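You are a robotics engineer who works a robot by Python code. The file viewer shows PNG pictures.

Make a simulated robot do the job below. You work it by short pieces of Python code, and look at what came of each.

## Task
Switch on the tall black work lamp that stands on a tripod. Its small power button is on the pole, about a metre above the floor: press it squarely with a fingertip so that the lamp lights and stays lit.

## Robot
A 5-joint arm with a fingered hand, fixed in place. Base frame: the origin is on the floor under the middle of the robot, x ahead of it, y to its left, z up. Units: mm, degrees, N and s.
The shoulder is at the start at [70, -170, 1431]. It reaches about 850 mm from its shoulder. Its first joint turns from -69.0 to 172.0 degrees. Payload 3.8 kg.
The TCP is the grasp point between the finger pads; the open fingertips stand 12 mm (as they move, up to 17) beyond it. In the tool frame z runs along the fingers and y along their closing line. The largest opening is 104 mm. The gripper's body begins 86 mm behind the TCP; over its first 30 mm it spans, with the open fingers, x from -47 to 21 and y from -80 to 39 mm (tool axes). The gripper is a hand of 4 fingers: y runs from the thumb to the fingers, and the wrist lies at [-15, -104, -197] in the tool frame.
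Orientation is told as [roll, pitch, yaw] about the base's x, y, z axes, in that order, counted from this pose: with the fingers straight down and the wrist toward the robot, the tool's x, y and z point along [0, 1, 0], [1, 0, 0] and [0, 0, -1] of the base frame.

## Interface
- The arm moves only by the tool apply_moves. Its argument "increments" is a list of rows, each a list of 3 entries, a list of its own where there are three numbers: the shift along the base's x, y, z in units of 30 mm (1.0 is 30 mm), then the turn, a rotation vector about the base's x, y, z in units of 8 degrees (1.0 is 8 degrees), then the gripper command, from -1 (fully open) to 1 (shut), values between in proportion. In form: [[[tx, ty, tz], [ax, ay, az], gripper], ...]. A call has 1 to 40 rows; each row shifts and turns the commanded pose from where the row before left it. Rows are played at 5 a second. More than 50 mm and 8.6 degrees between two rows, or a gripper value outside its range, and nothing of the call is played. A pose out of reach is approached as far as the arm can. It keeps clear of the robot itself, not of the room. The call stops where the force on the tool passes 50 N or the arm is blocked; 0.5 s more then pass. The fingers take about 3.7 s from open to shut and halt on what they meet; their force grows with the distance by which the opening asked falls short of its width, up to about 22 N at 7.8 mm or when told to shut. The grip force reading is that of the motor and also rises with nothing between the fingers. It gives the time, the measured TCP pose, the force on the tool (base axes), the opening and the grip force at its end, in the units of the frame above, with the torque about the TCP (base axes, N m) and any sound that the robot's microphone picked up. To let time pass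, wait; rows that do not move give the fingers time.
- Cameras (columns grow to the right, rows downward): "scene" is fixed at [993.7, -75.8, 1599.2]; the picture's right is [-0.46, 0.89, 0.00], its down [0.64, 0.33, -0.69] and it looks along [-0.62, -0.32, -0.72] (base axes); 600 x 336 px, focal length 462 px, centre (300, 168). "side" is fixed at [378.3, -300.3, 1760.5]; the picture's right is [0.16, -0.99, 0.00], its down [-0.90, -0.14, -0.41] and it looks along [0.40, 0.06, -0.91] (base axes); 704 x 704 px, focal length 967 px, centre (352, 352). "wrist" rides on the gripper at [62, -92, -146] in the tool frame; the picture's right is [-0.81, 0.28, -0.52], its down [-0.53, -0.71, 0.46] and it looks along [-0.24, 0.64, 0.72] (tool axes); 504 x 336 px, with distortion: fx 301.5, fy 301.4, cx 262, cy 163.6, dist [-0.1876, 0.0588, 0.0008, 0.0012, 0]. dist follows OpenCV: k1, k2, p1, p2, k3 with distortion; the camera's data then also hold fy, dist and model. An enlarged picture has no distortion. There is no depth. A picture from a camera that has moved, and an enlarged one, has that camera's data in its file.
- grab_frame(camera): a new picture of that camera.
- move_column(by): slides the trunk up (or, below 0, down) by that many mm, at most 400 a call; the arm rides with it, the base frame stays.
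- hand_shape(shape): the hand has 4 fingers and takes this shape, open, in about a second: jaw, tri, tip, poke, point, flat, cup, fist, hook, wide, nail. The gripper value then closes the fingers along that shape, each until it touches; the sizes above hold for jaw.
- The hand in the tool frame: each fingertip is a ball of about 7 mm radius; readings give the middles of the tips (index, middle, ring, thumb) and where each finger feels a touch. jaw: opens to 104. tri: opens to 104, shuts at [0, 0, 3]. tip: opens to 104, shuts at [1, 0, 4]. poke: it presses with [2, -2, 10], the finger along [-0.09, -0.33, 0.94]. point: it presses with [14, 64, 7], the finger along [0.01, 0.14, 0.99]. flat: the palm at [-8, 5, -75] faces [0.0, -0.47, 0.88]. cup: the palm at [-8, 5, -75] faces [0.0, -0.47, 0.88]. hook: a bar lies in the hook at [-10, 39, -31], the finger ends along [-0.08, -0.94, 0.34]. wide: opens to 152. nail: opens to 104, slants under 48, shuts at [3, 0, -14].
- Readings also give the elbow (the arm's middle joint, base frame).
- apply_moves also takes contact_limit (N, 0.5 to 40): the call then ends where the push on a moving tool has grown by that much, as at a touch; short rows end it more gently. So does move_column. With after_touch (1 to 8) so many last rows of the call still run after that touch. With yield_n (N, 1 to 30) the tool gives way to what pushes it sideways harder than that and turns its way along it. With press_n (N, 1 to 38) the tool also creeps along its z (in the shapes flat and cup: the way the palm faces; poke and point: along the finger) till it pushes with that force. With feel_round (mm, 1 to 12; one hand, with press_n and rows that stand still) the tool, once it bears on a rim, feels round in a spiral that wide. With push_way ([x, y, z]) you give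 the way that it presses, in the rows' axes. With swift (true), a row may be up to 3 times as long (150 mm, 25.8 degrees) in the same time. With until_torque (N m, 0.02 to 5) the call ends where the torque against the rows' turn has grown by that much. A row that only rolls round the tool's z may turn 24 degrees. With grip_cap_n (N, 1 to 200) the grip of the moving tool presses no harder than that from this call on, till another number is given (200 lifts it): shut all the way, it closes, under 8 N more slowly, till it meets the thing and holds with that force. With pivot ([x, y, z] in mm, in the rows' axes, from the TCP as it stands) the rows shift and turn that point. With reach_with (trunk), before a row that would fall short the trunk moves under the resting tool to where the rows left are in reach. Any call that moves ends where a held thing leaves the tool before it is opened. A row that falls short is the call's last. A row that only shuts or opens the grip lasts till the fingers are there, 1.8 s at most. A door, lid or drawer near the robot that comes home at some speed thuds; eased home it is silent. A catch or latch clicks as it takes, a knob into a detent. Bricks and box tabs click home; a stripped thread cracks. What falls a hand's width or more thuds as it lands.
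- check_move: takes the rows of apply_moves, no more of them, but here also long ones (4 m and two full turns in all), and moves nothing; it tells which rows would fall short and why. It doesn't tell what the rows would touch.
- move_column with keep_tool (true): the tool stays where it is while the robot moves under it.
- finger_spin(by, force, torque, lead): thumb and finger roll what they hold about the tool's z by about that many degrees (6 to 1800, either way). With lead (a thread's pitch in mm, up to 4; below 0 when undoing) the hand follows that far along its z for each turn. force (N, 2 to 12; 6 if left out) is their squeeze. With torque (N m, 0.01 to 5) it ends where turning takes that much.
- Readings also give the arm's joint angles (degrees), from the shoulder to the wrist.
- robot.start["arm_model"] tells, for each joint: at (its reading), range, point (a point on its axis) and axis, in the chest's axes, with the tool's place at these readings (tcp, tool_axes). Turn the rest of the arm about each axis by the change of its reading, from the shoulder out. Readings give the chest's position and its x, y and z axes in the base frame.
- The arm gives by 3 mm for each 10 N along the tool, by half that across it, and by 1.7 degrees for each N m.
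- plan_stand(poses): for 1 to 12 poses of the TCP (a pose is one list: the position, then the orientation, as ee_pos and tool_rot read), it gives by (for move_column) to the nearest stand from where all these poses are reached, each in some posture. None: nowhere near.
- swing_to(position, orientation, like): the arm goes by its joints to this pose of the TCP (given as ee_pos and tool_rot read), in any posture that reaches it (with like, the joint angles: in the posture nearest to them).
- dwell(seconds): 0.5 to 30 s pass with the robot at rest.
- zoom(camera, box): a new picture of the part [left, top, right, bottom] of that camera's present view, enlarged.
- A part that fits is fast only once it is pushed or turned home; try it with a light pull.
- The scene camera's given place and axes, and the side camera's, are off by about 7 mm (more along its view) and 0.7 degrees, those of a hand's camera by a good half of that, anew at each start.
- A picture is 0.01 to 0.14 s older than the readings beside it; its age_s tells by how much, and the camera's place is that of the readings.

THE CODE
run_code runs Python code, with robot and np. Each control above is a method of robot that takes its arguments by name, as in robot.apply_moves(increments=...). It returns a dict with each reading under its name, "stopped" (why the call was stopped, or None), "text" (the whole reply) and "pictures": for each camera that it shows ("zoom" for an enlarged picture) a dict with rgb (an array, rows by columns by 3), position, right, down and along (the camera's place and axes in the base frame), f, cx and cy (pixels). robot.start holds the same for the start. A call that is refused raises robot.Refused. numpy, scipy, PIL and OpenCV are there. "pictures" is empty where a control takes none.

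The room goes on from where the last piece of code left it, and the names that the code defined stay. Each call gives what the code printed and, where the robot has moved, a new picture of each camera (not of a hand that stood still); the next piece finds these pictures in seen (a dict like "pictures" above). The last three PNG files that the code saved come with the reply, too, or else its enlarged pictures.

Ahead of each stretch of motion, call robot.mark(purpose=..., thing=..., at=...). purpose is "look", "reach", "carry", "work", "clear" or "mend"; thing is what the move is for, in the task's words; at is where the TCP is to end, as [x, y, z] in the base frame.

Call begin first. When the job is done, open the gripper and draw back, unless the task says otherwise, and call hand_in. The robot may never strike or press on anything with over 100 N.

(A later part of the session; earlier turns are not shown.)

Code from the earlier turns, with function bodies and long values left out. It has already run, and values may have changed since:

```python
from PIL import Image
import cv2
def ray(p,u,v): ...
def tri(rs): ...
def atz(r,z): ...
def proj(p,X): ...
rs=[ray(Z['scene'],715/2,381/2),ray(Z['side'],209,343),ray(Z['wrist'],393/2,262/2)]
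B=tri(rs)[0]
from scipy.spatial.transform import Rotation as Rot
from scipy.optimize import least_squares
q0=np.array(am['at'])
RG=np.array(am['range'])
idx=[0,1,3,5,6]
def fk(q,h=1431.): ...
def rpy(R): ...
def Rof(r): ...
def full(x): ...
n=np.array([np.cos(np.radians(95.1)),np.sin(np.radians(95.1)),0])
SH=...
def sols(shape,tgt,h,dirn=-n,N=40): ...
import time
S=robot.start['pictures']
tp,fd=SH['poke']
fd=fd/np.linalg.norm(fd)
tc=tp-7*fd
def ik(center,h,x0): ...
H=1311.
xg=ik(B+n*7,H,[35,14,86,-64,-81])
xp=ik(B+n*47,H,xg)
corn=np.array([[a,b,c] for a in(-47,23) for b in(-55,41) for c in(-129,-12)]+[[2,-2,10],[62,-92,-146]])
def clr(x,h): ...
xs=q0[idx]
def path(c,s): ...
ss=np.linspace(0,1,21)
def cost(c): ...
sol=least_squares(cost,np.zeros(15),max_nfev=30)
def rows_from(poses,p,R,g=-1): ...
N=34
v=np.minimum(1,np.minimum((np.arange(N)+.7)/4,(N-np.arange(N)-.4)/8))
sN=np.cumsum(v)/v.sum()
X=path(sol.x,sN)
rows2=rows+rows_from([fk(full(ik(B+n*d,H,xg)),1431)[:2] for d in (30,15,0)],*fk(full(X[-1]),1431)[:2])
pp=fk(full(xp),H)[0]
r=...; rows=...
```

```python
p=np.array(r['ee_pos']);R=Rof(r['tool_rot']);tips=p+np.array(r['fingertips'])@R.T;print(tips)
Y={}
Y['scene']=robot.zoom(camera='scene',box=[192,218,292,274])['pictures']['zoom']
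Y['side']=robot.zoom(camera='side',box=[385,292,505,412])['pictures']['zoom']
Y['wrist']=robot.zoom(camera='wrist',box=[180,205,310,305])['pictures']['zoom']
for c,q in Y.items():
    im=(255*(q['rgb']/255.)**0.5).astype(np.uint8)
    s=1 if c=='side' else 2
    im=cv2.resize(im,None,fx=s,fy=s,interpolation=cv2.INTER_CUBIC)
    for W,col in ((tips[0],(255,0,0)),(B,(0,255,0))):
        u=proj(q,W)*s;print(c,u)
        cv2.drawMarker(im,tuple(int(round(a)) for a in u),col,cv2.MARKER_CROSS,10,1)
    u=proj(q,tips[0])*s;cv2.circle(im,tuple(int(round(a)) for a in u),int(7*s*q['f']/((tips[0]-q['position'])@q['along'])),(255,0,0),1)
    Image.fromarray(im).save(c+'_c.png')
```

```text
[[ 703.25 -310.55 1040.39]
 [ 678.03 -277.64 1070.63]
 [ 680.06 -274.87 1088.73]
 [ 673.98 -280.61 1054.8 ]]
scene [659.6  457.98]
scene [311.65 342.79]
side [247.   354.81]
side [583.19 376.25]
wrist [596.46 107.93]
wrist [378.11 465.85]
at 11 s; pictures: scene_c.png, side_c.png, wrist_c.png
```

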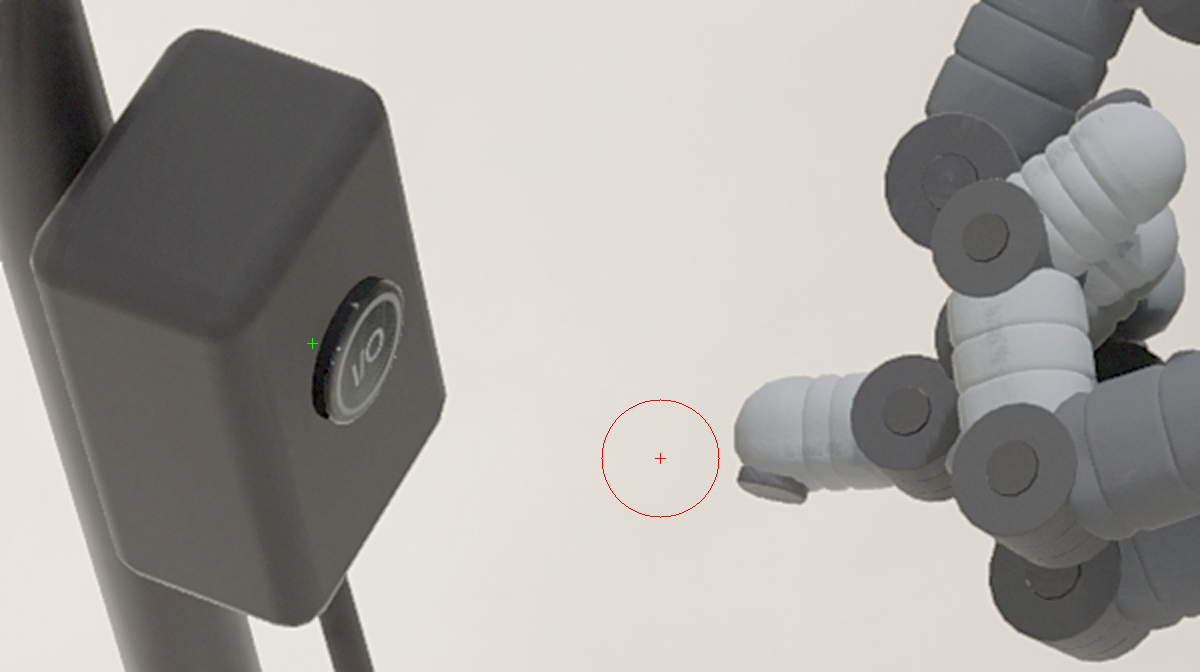

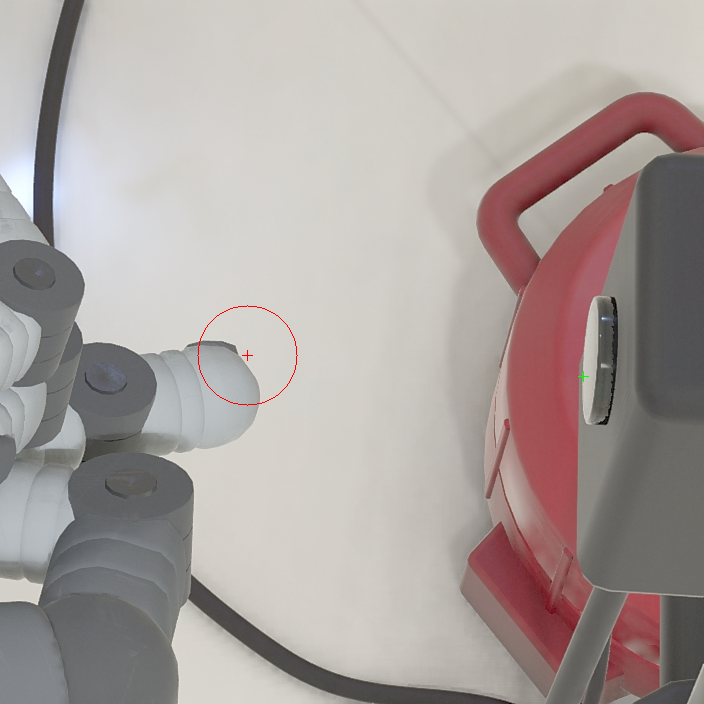

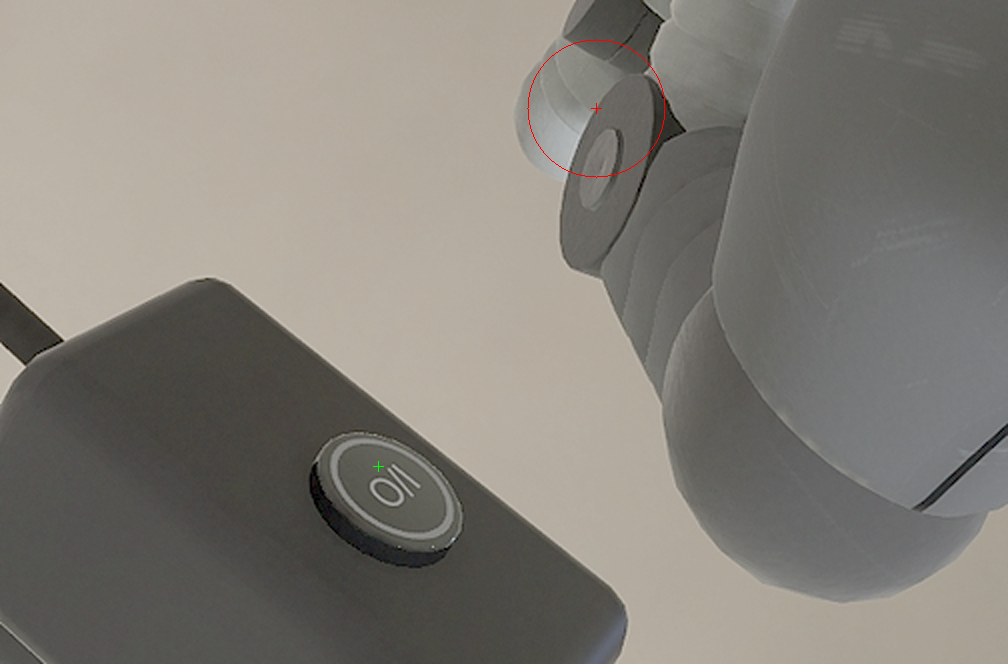

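```python
obs=dict(scene=((792/2,434/2),(367/2,357/2)),side=((209,396),(591,360)),wrist=((583/2,116/2),(389/2,491/2)))
rs2=[]
for c,(t,b) in obs.items():
    off=proj(Y[c],tips[0])-np.array(t)
    rs2.append(ray(Y[c],*(np.array(b)+off)))
print(tri(rs2));print(tri(rs2[:2]));print(tri(rs2[1:]));print(tri([rs2[0],rs2[2]]));print(tri(rs2+[rs[2]]))
B2=tri(rs2)[0]
d=B2-tips[0];print(d@n,d-(d@n)*n)
```

```text
(array([ 717.2 , -361.94, 1040.24]), [array([-0. , -0.3,  0.2]), array([0.1, 0.4, 0. ]), array([-0.1, -0.1, -0.2])])
(array([ 717.14, -362.13, 1039.74]), [array([ 0.1, -0.3,  0.1]), array([-0.1,  0.3, -0.1])])
(array([ 717.17, -362.08, 1040.37]), [array([0.2, 0.3, 0. ]), array([-0.2, -0.3, -0. ])])
(array([ 717.28, -361.66, 1040.36]), [array([-0. , -0.1,  0.1]), array([ 0. ,  0.1, -0.1])])
(array([ 715.58, -362.42, 1038.36]), [array([-0.7,  0.2,  0.2]), array([-1.9,  0. , -0.9]), array([-1. , -1. , -2.2]), array([3.6, 0.8, 2.9])])
-52.428764929650384 [ 9.29  0.83 -0.15]
at 11 s; pictures: none, as the robot has not moved
```

```python
tc=np.array(r['fingertips'][0])
def plan(r,centers):
    q=np.array(r['joint angles']);h=r['chest position'][2]
    pm,Rm,_=fk(q,h);p=np.array(r['ee_pos']);R=Rof(r['tool_rot'])
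    off=(p+R@tc)-(pm+Rm@tc);x=q[idx];poses=[]
    for c in centers:
        x=ik(c-off,h,x);poses.append(fk(full(x),h)[:2])
    return rows_from(poses,pm,Rm)
lat=tips[0]-B2-((tips[0]-B2)@n)*n
cs=[B2+n*a+lat*b for a,b in ((46,.7),(37,.35),(28,.1),(20,0),(15,0),(12,0))]
rows=plan(r,cs)
for w in rows: print(np.array(w[0])*30,np.array(w[1])*8)
ck=robot.check_move(increments=rows)['text'];print(ck)
def look(r):
    p=np.array(r['ee_pos']);R=Rof(r['tool_rot']);t=p+R@np.array(r['fingertips'][0]);d=t-B2
    print('tip',t,'gap',d@n-7,'lat',d-(d@n)*n)
    for c,box in (('scene',[180,214,280,270]),('side',[430,292,550,412]),('wrist',[190,175,320,275])):
        q=robot.zoom(camera=c,box=box)['pictures']['zoom'];s=1 if c=='side' else 2
        Image.fromarray(cv2.resize((255*(q['rgb']/255.)**0.5).astype(np.uint8),None,fx=s,fy=s,interpolation=cv2.INTER_CUBIC)).save(c+'_d.png')
if ck.startswith('every row'):
    robot.mark(purpose='reach',thing='power button of the work lamp',at=[float(a) for a in (p+30*np.sum([w[0] for w in rows],0)).round(0)])
    r=robot.apply_moves(increments=rows);print(r['text']);look(r)
```

```text
[ 3.38 -6.15 -0.05] [-0.25  0.18 -0.43]
[ 4.08 -8.65 -0.07] [-0.4   0.06 -0.56]
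[ 3.15 -8.73 -0.05] [-0.41  0.08 -0.57]
[ 1.67 -7.86 -0.03] [-0.38  0.12 -0.52]
[ 0.46 -4.96 -0.01] [-0.25  0.1  -0.33]
[ 0.28 -2.98 -0.01] [-0.15  0.05 -0.2 ]
every row is in reach
fingertips at the last pose, as now bent (base frame): [[716.0, -349.0, 1040.0], [693.0, -315.0, 1069.0], [695.0, -312.0, 1087.0], [689.0, -318.0, 1054.0]]
t: 12.6
ee_pos: [716.5, -347.0, 1042.3]
tool_rot: [-65.8, 21.2, 43.9]
wrist_force: [0.2, 0.0, -0.2]
wrist_torque: [0.01, -0.01, -0.02]
finger_gap: 0.0
gripper_force: 0.0
shape: poke
fingertips: [[1.4, -0.2, 3.2], [-9.1, -3.9, -46.9], [-25.4, -6.7, -55.0], [6.3, -3.3, -40.7]]
joint angles: [35.6, 13.6, 0.0, 81.9, 0.0, -60.5, -80.9]
elbow: [284.2, -250.9, 1062.6]
joints allow a turn about the tool's z of: [0.0, -10.0]
trunk travel left (down, up): [-763.0, 177.0]
chest position: [-0.1, -0.6, 1313.4]
chest axes: [[1.0, 0.0, 0.0], [0.0, 1.0, 0.0001], [0.0, -0.0001, 1.0]]
tip [ 717.32 -349.47 1039.96] gap 5.414961093720624 lat [ 1.22  0.11 -0.28]
at 13 s; pictures: scene, wrist, side, scene_d.png, side_d.png, wrist_d.png
```

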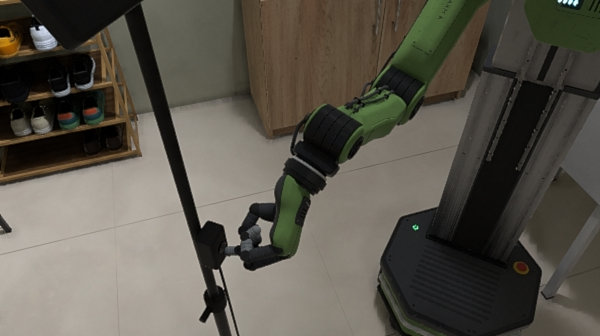

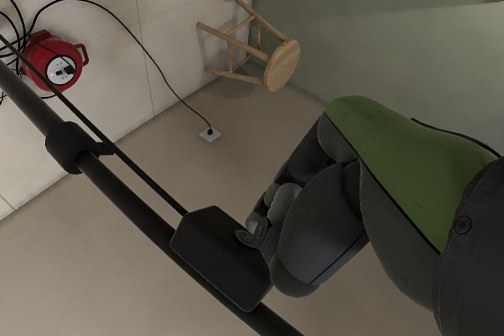

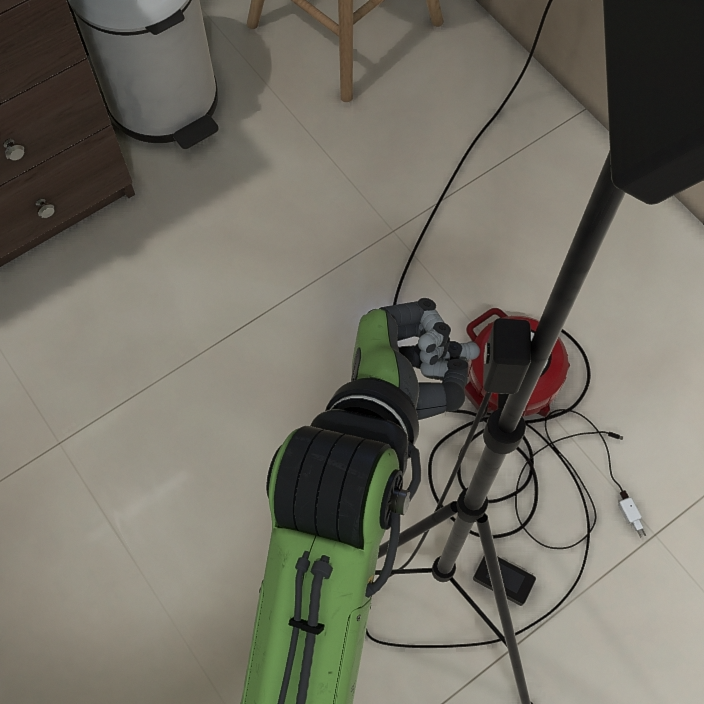

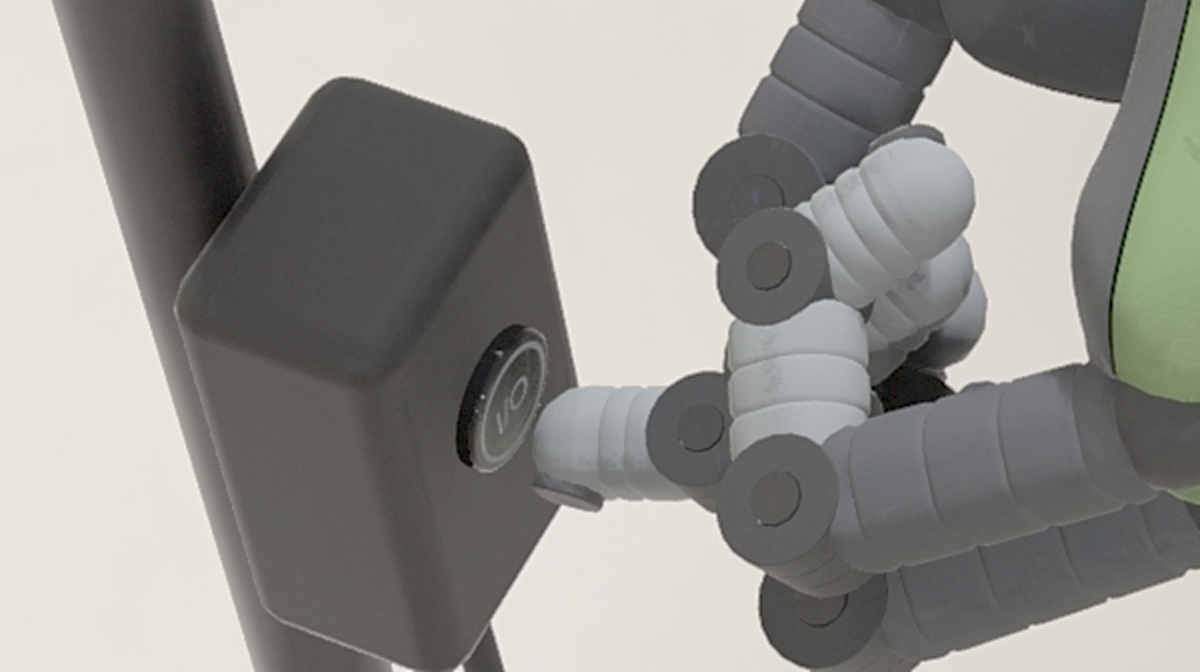

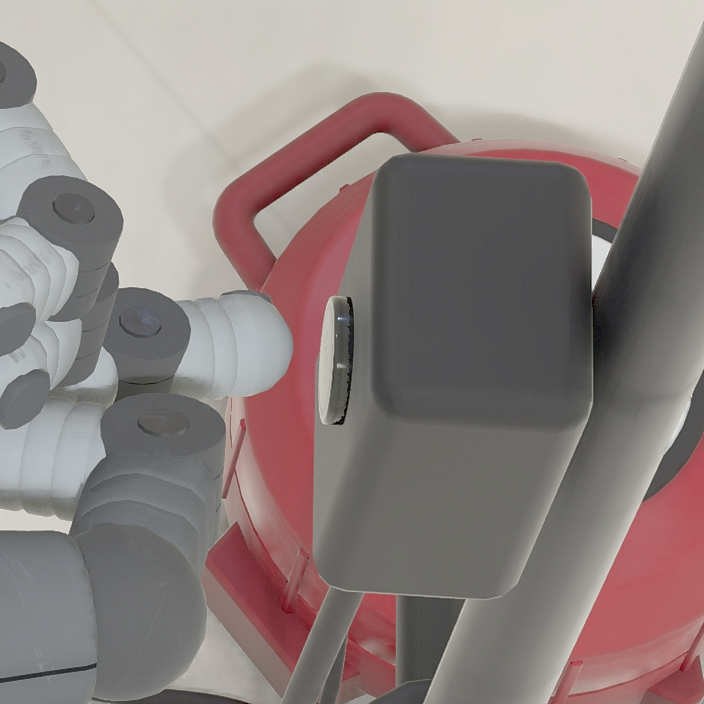

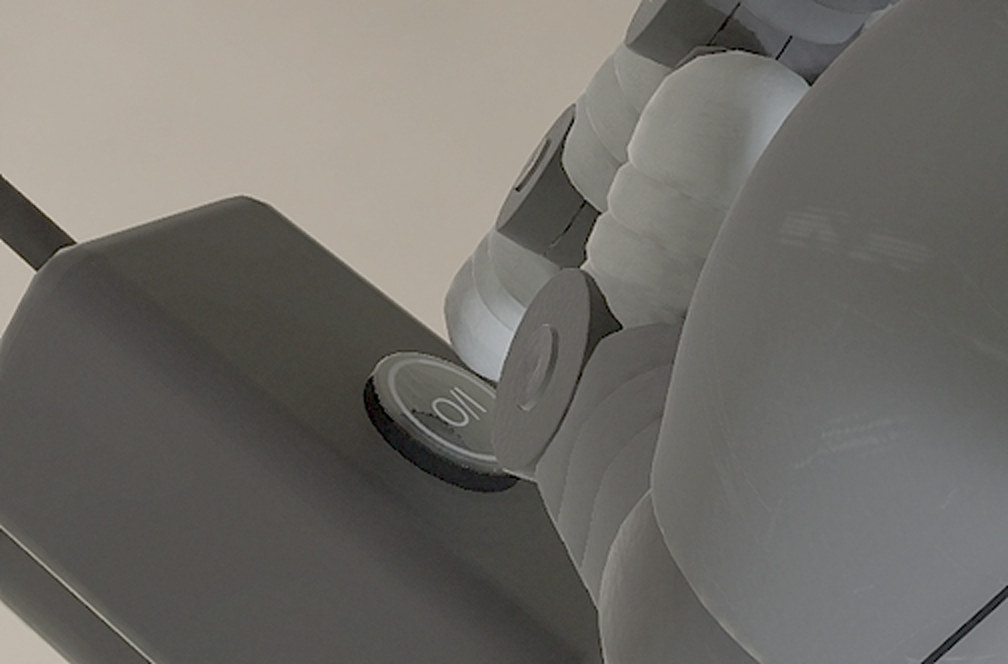

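```python
rows=plan(r,[B2+n*(7+g) for g in (3,1,0,-1,-2,-2.8,-3.6)])
robot.mark(purpose='work',thing='power button of the work lamp',at=[float(a) for a in (np.array(r['ee_pos'])+30*np.sum([w[0] for w in rows],0)).round(0)])
r=robot.apply_moves(increments=rows,contact_limit=5);print(r['text']);look(r)
```

```text
t: 14.5
ee_pos: [715.4, -357.2, 1042.8]
tool_rot: [-66.5, 21.5, 43.2]
wrist_force: [-0.1, 2.0, -0.3]
wrist_torque: [0.01, 0.0, 0.01]
finger_gap: 0.0
gripper_force: 0.0
shape: poke
fingertips: [[1.4, -0.2, 3.2], [-9.1, -3.9, -46.9], [-25.4, -6.7, -55.0], [6.3, -3.3, -40.7]]
touch: [[1.9, -3.0, 8.0], -, -, -]
joint angles: [35.4, 14.4, 0.0, 81.8, 0.0, -59.9, -80.9]
elbow: [284.8, -254.5, 1063.1]
joints allow a turn about the tool's z of: [0.0, -10.0]
trunk travel left (down, up): [-763.0, 177.0]
chest position: [-0.0, -0.1, 1313.4]
chest axes: [[1.0, 0.0002, 0.0], [-0.0002, 1.0, -0.0003], [0.0, 0.0003, 1.0]]
heard: click
tip [ 716.21 -359.7  1040.49] gap -4.679729719525102 lat [-0.79 -0.07  0.26]
at 15 s; pictures: scene, wrist, side, scene_d.png, side_d.png, wrist_d.png
```

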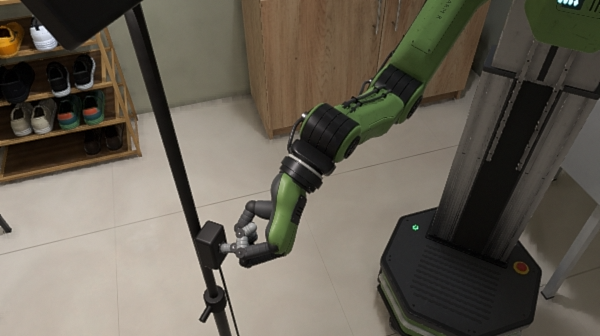

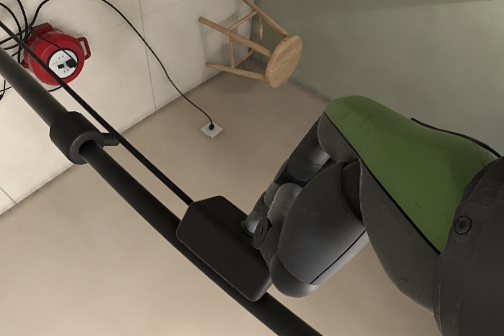

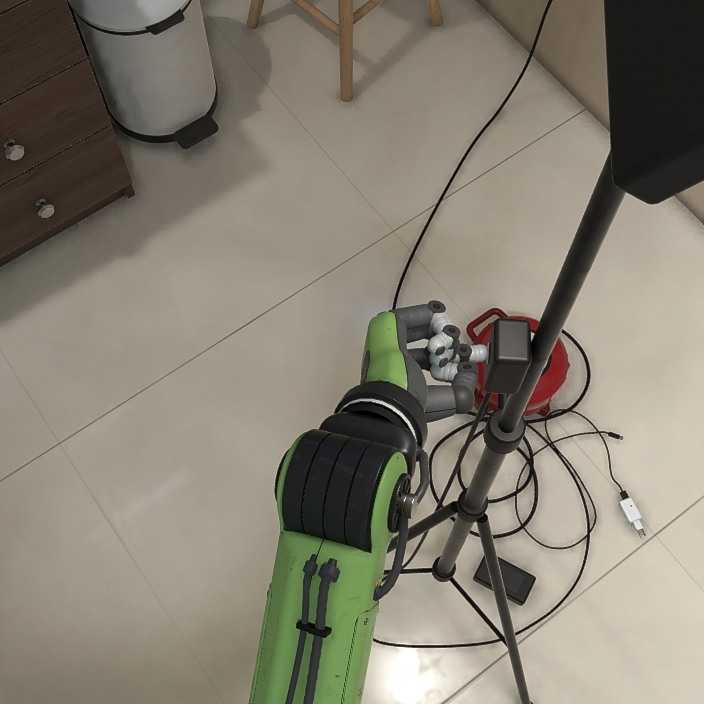

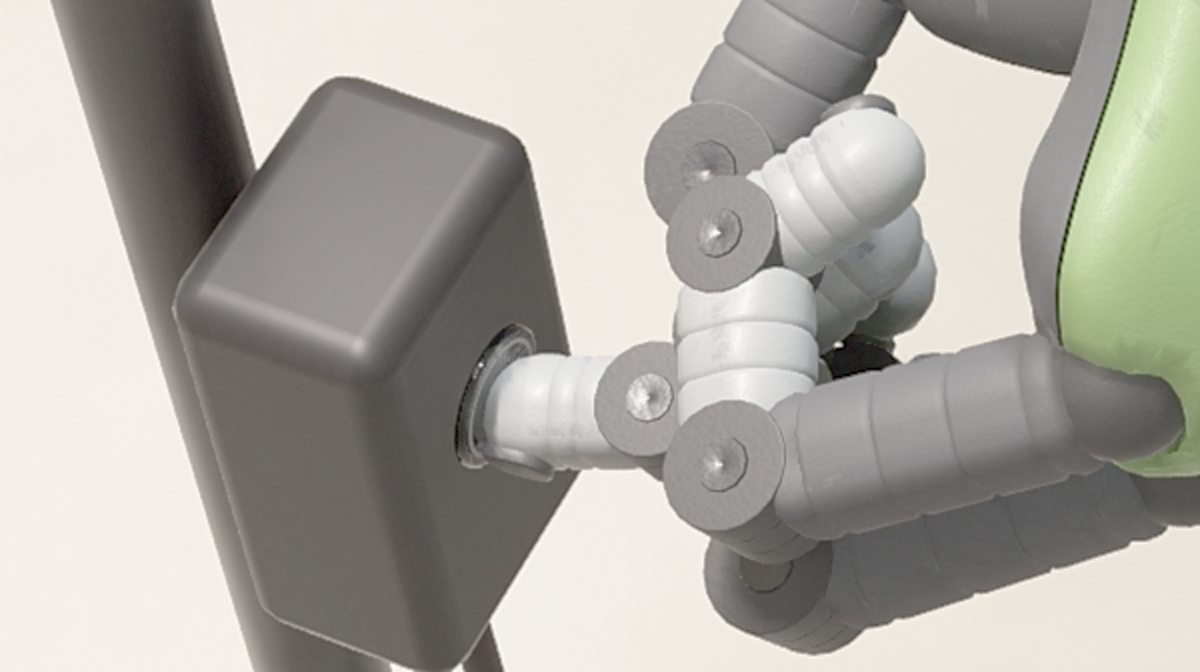

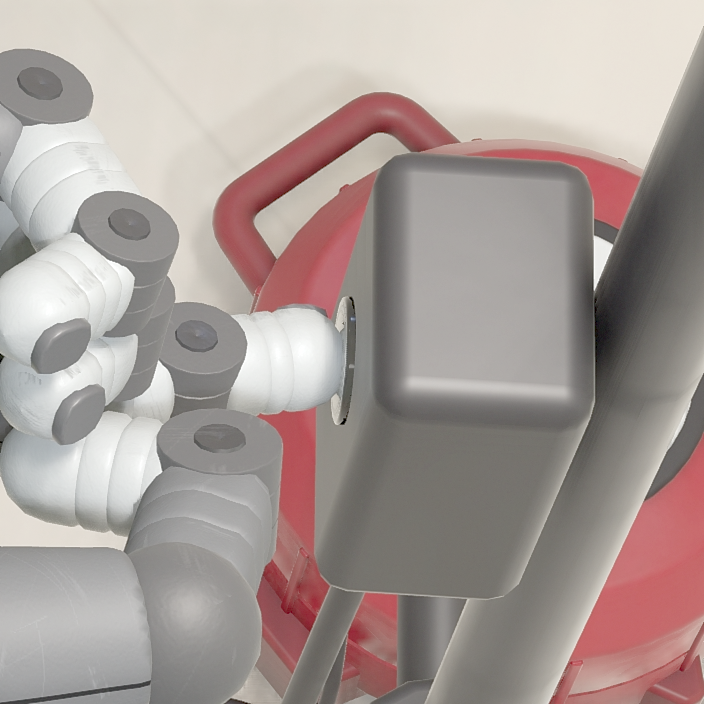

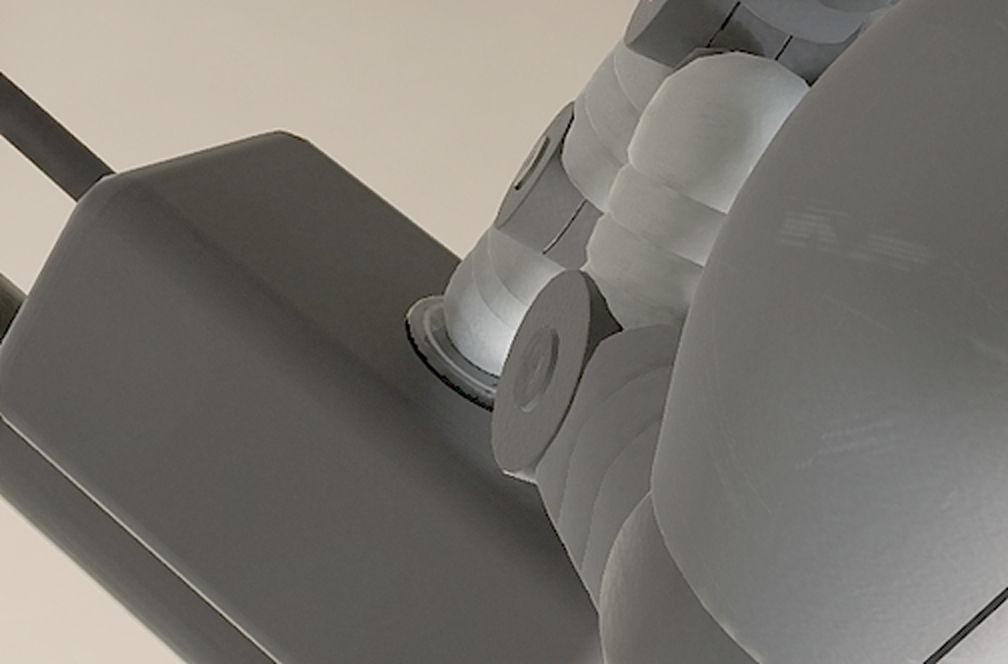

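```python
back=np.array([-1.,0,0])
rows=plan(r,[B2+n*(7+g)+back*b for g,b in ((1,0),(10,0),(23,3),(38,11),(52,23),(63,38),(71,53),(75,64),(76,70))])
ck=robot.check_move(increments=rows)['text'];print(ck)
if ck.startswith('every row'):
    robot.mark(purpose='clear',thing='power button of the work lamp',at=[float(a) for a in (np.array(r['ee_pos'])+30*np.sum([w[0] for w in rows],0)).round(0)])
    r=robot.apply_moves(increments=rows);print(r['text'])
    time.sleep(2)
    f=robot.grab_frame(camera='side')['pictures']['side']['rgb']
    print('box top before/now',S['side']['rgb'][328:355,500:525].mean(),f[328:355,500:525].mean())
    robot.zoom(camera='side',box=[450,295,570,415])
```

```text
every row is in reach
fingertips at the last pose, as now bent (base frame): [[639.0, -278.0, 1040.0], [614.0, -247.0, 1072.0], [617.0, -245.0, 1090.0], [610.0, -249.0, 1056.0]]
t: 16.8
ee_pos: [638.0, -276.4, 1040.7]
tool_rot: [-62.4, 20.0, 49.2]
wrist_force: [0.1, -0.7, 0.1]
wrist_torque: [0.02, 0.04, 0.02]
finger_gap: 0.0
gripper_force: 0.1
shape: poke
fingertips: [[1.9, 2.0, 3.6], [-9.1, -3.9, -46.9], [-25.4, -6.7, -55.0], [6.3, -3.3, -40.7]]
joint angles: [23.9, 8.8, 0.0, 105.8, 0.0, -73.7, -81.1]
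elbow: [231.4, -219.8, 1017.6]
joints allow a turn about the tool's z of: [0.0, -20.0]
trunk travel left (down, up): [-763.0, 177.0]
chest position: [-0.1, -0.6, 1313.4]
chest axes: [[1.0, 0.0, 0.0], [0.0, 1.0, 0.0002], [0.0, -0.0002, 1.0]]
box top before/now 16.675555555555555 90.28098765432098
at 17 s; pictures: scene, wrist, side, 034_zoom.png
```

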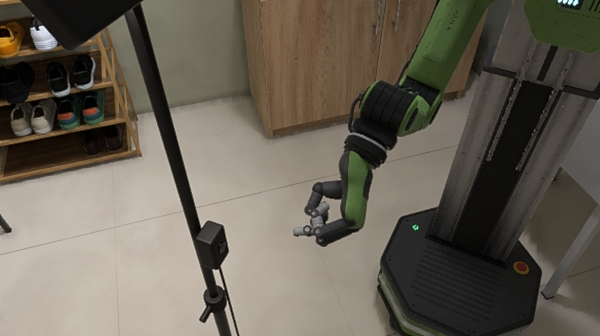

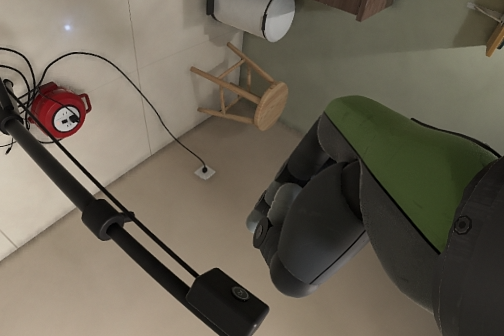

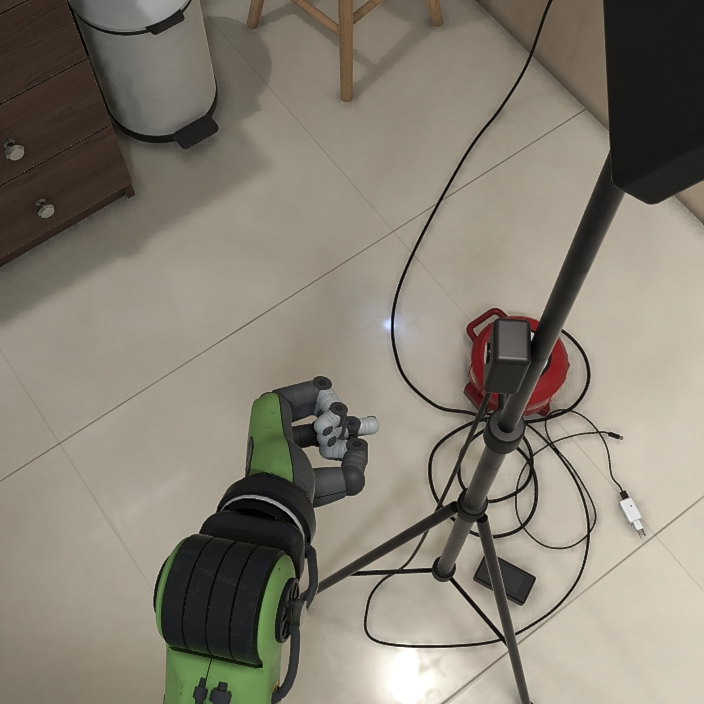

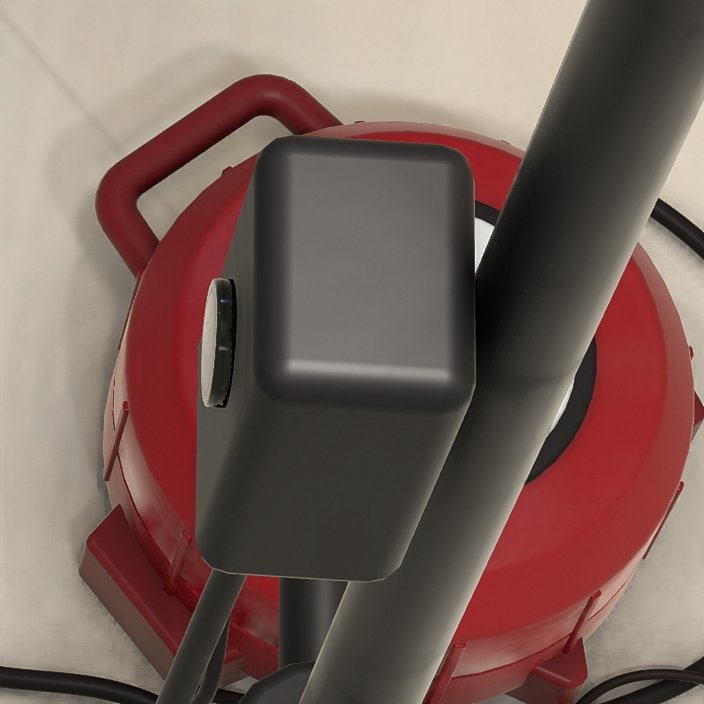

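Request:
hand_in()

```text
Handed in.
```

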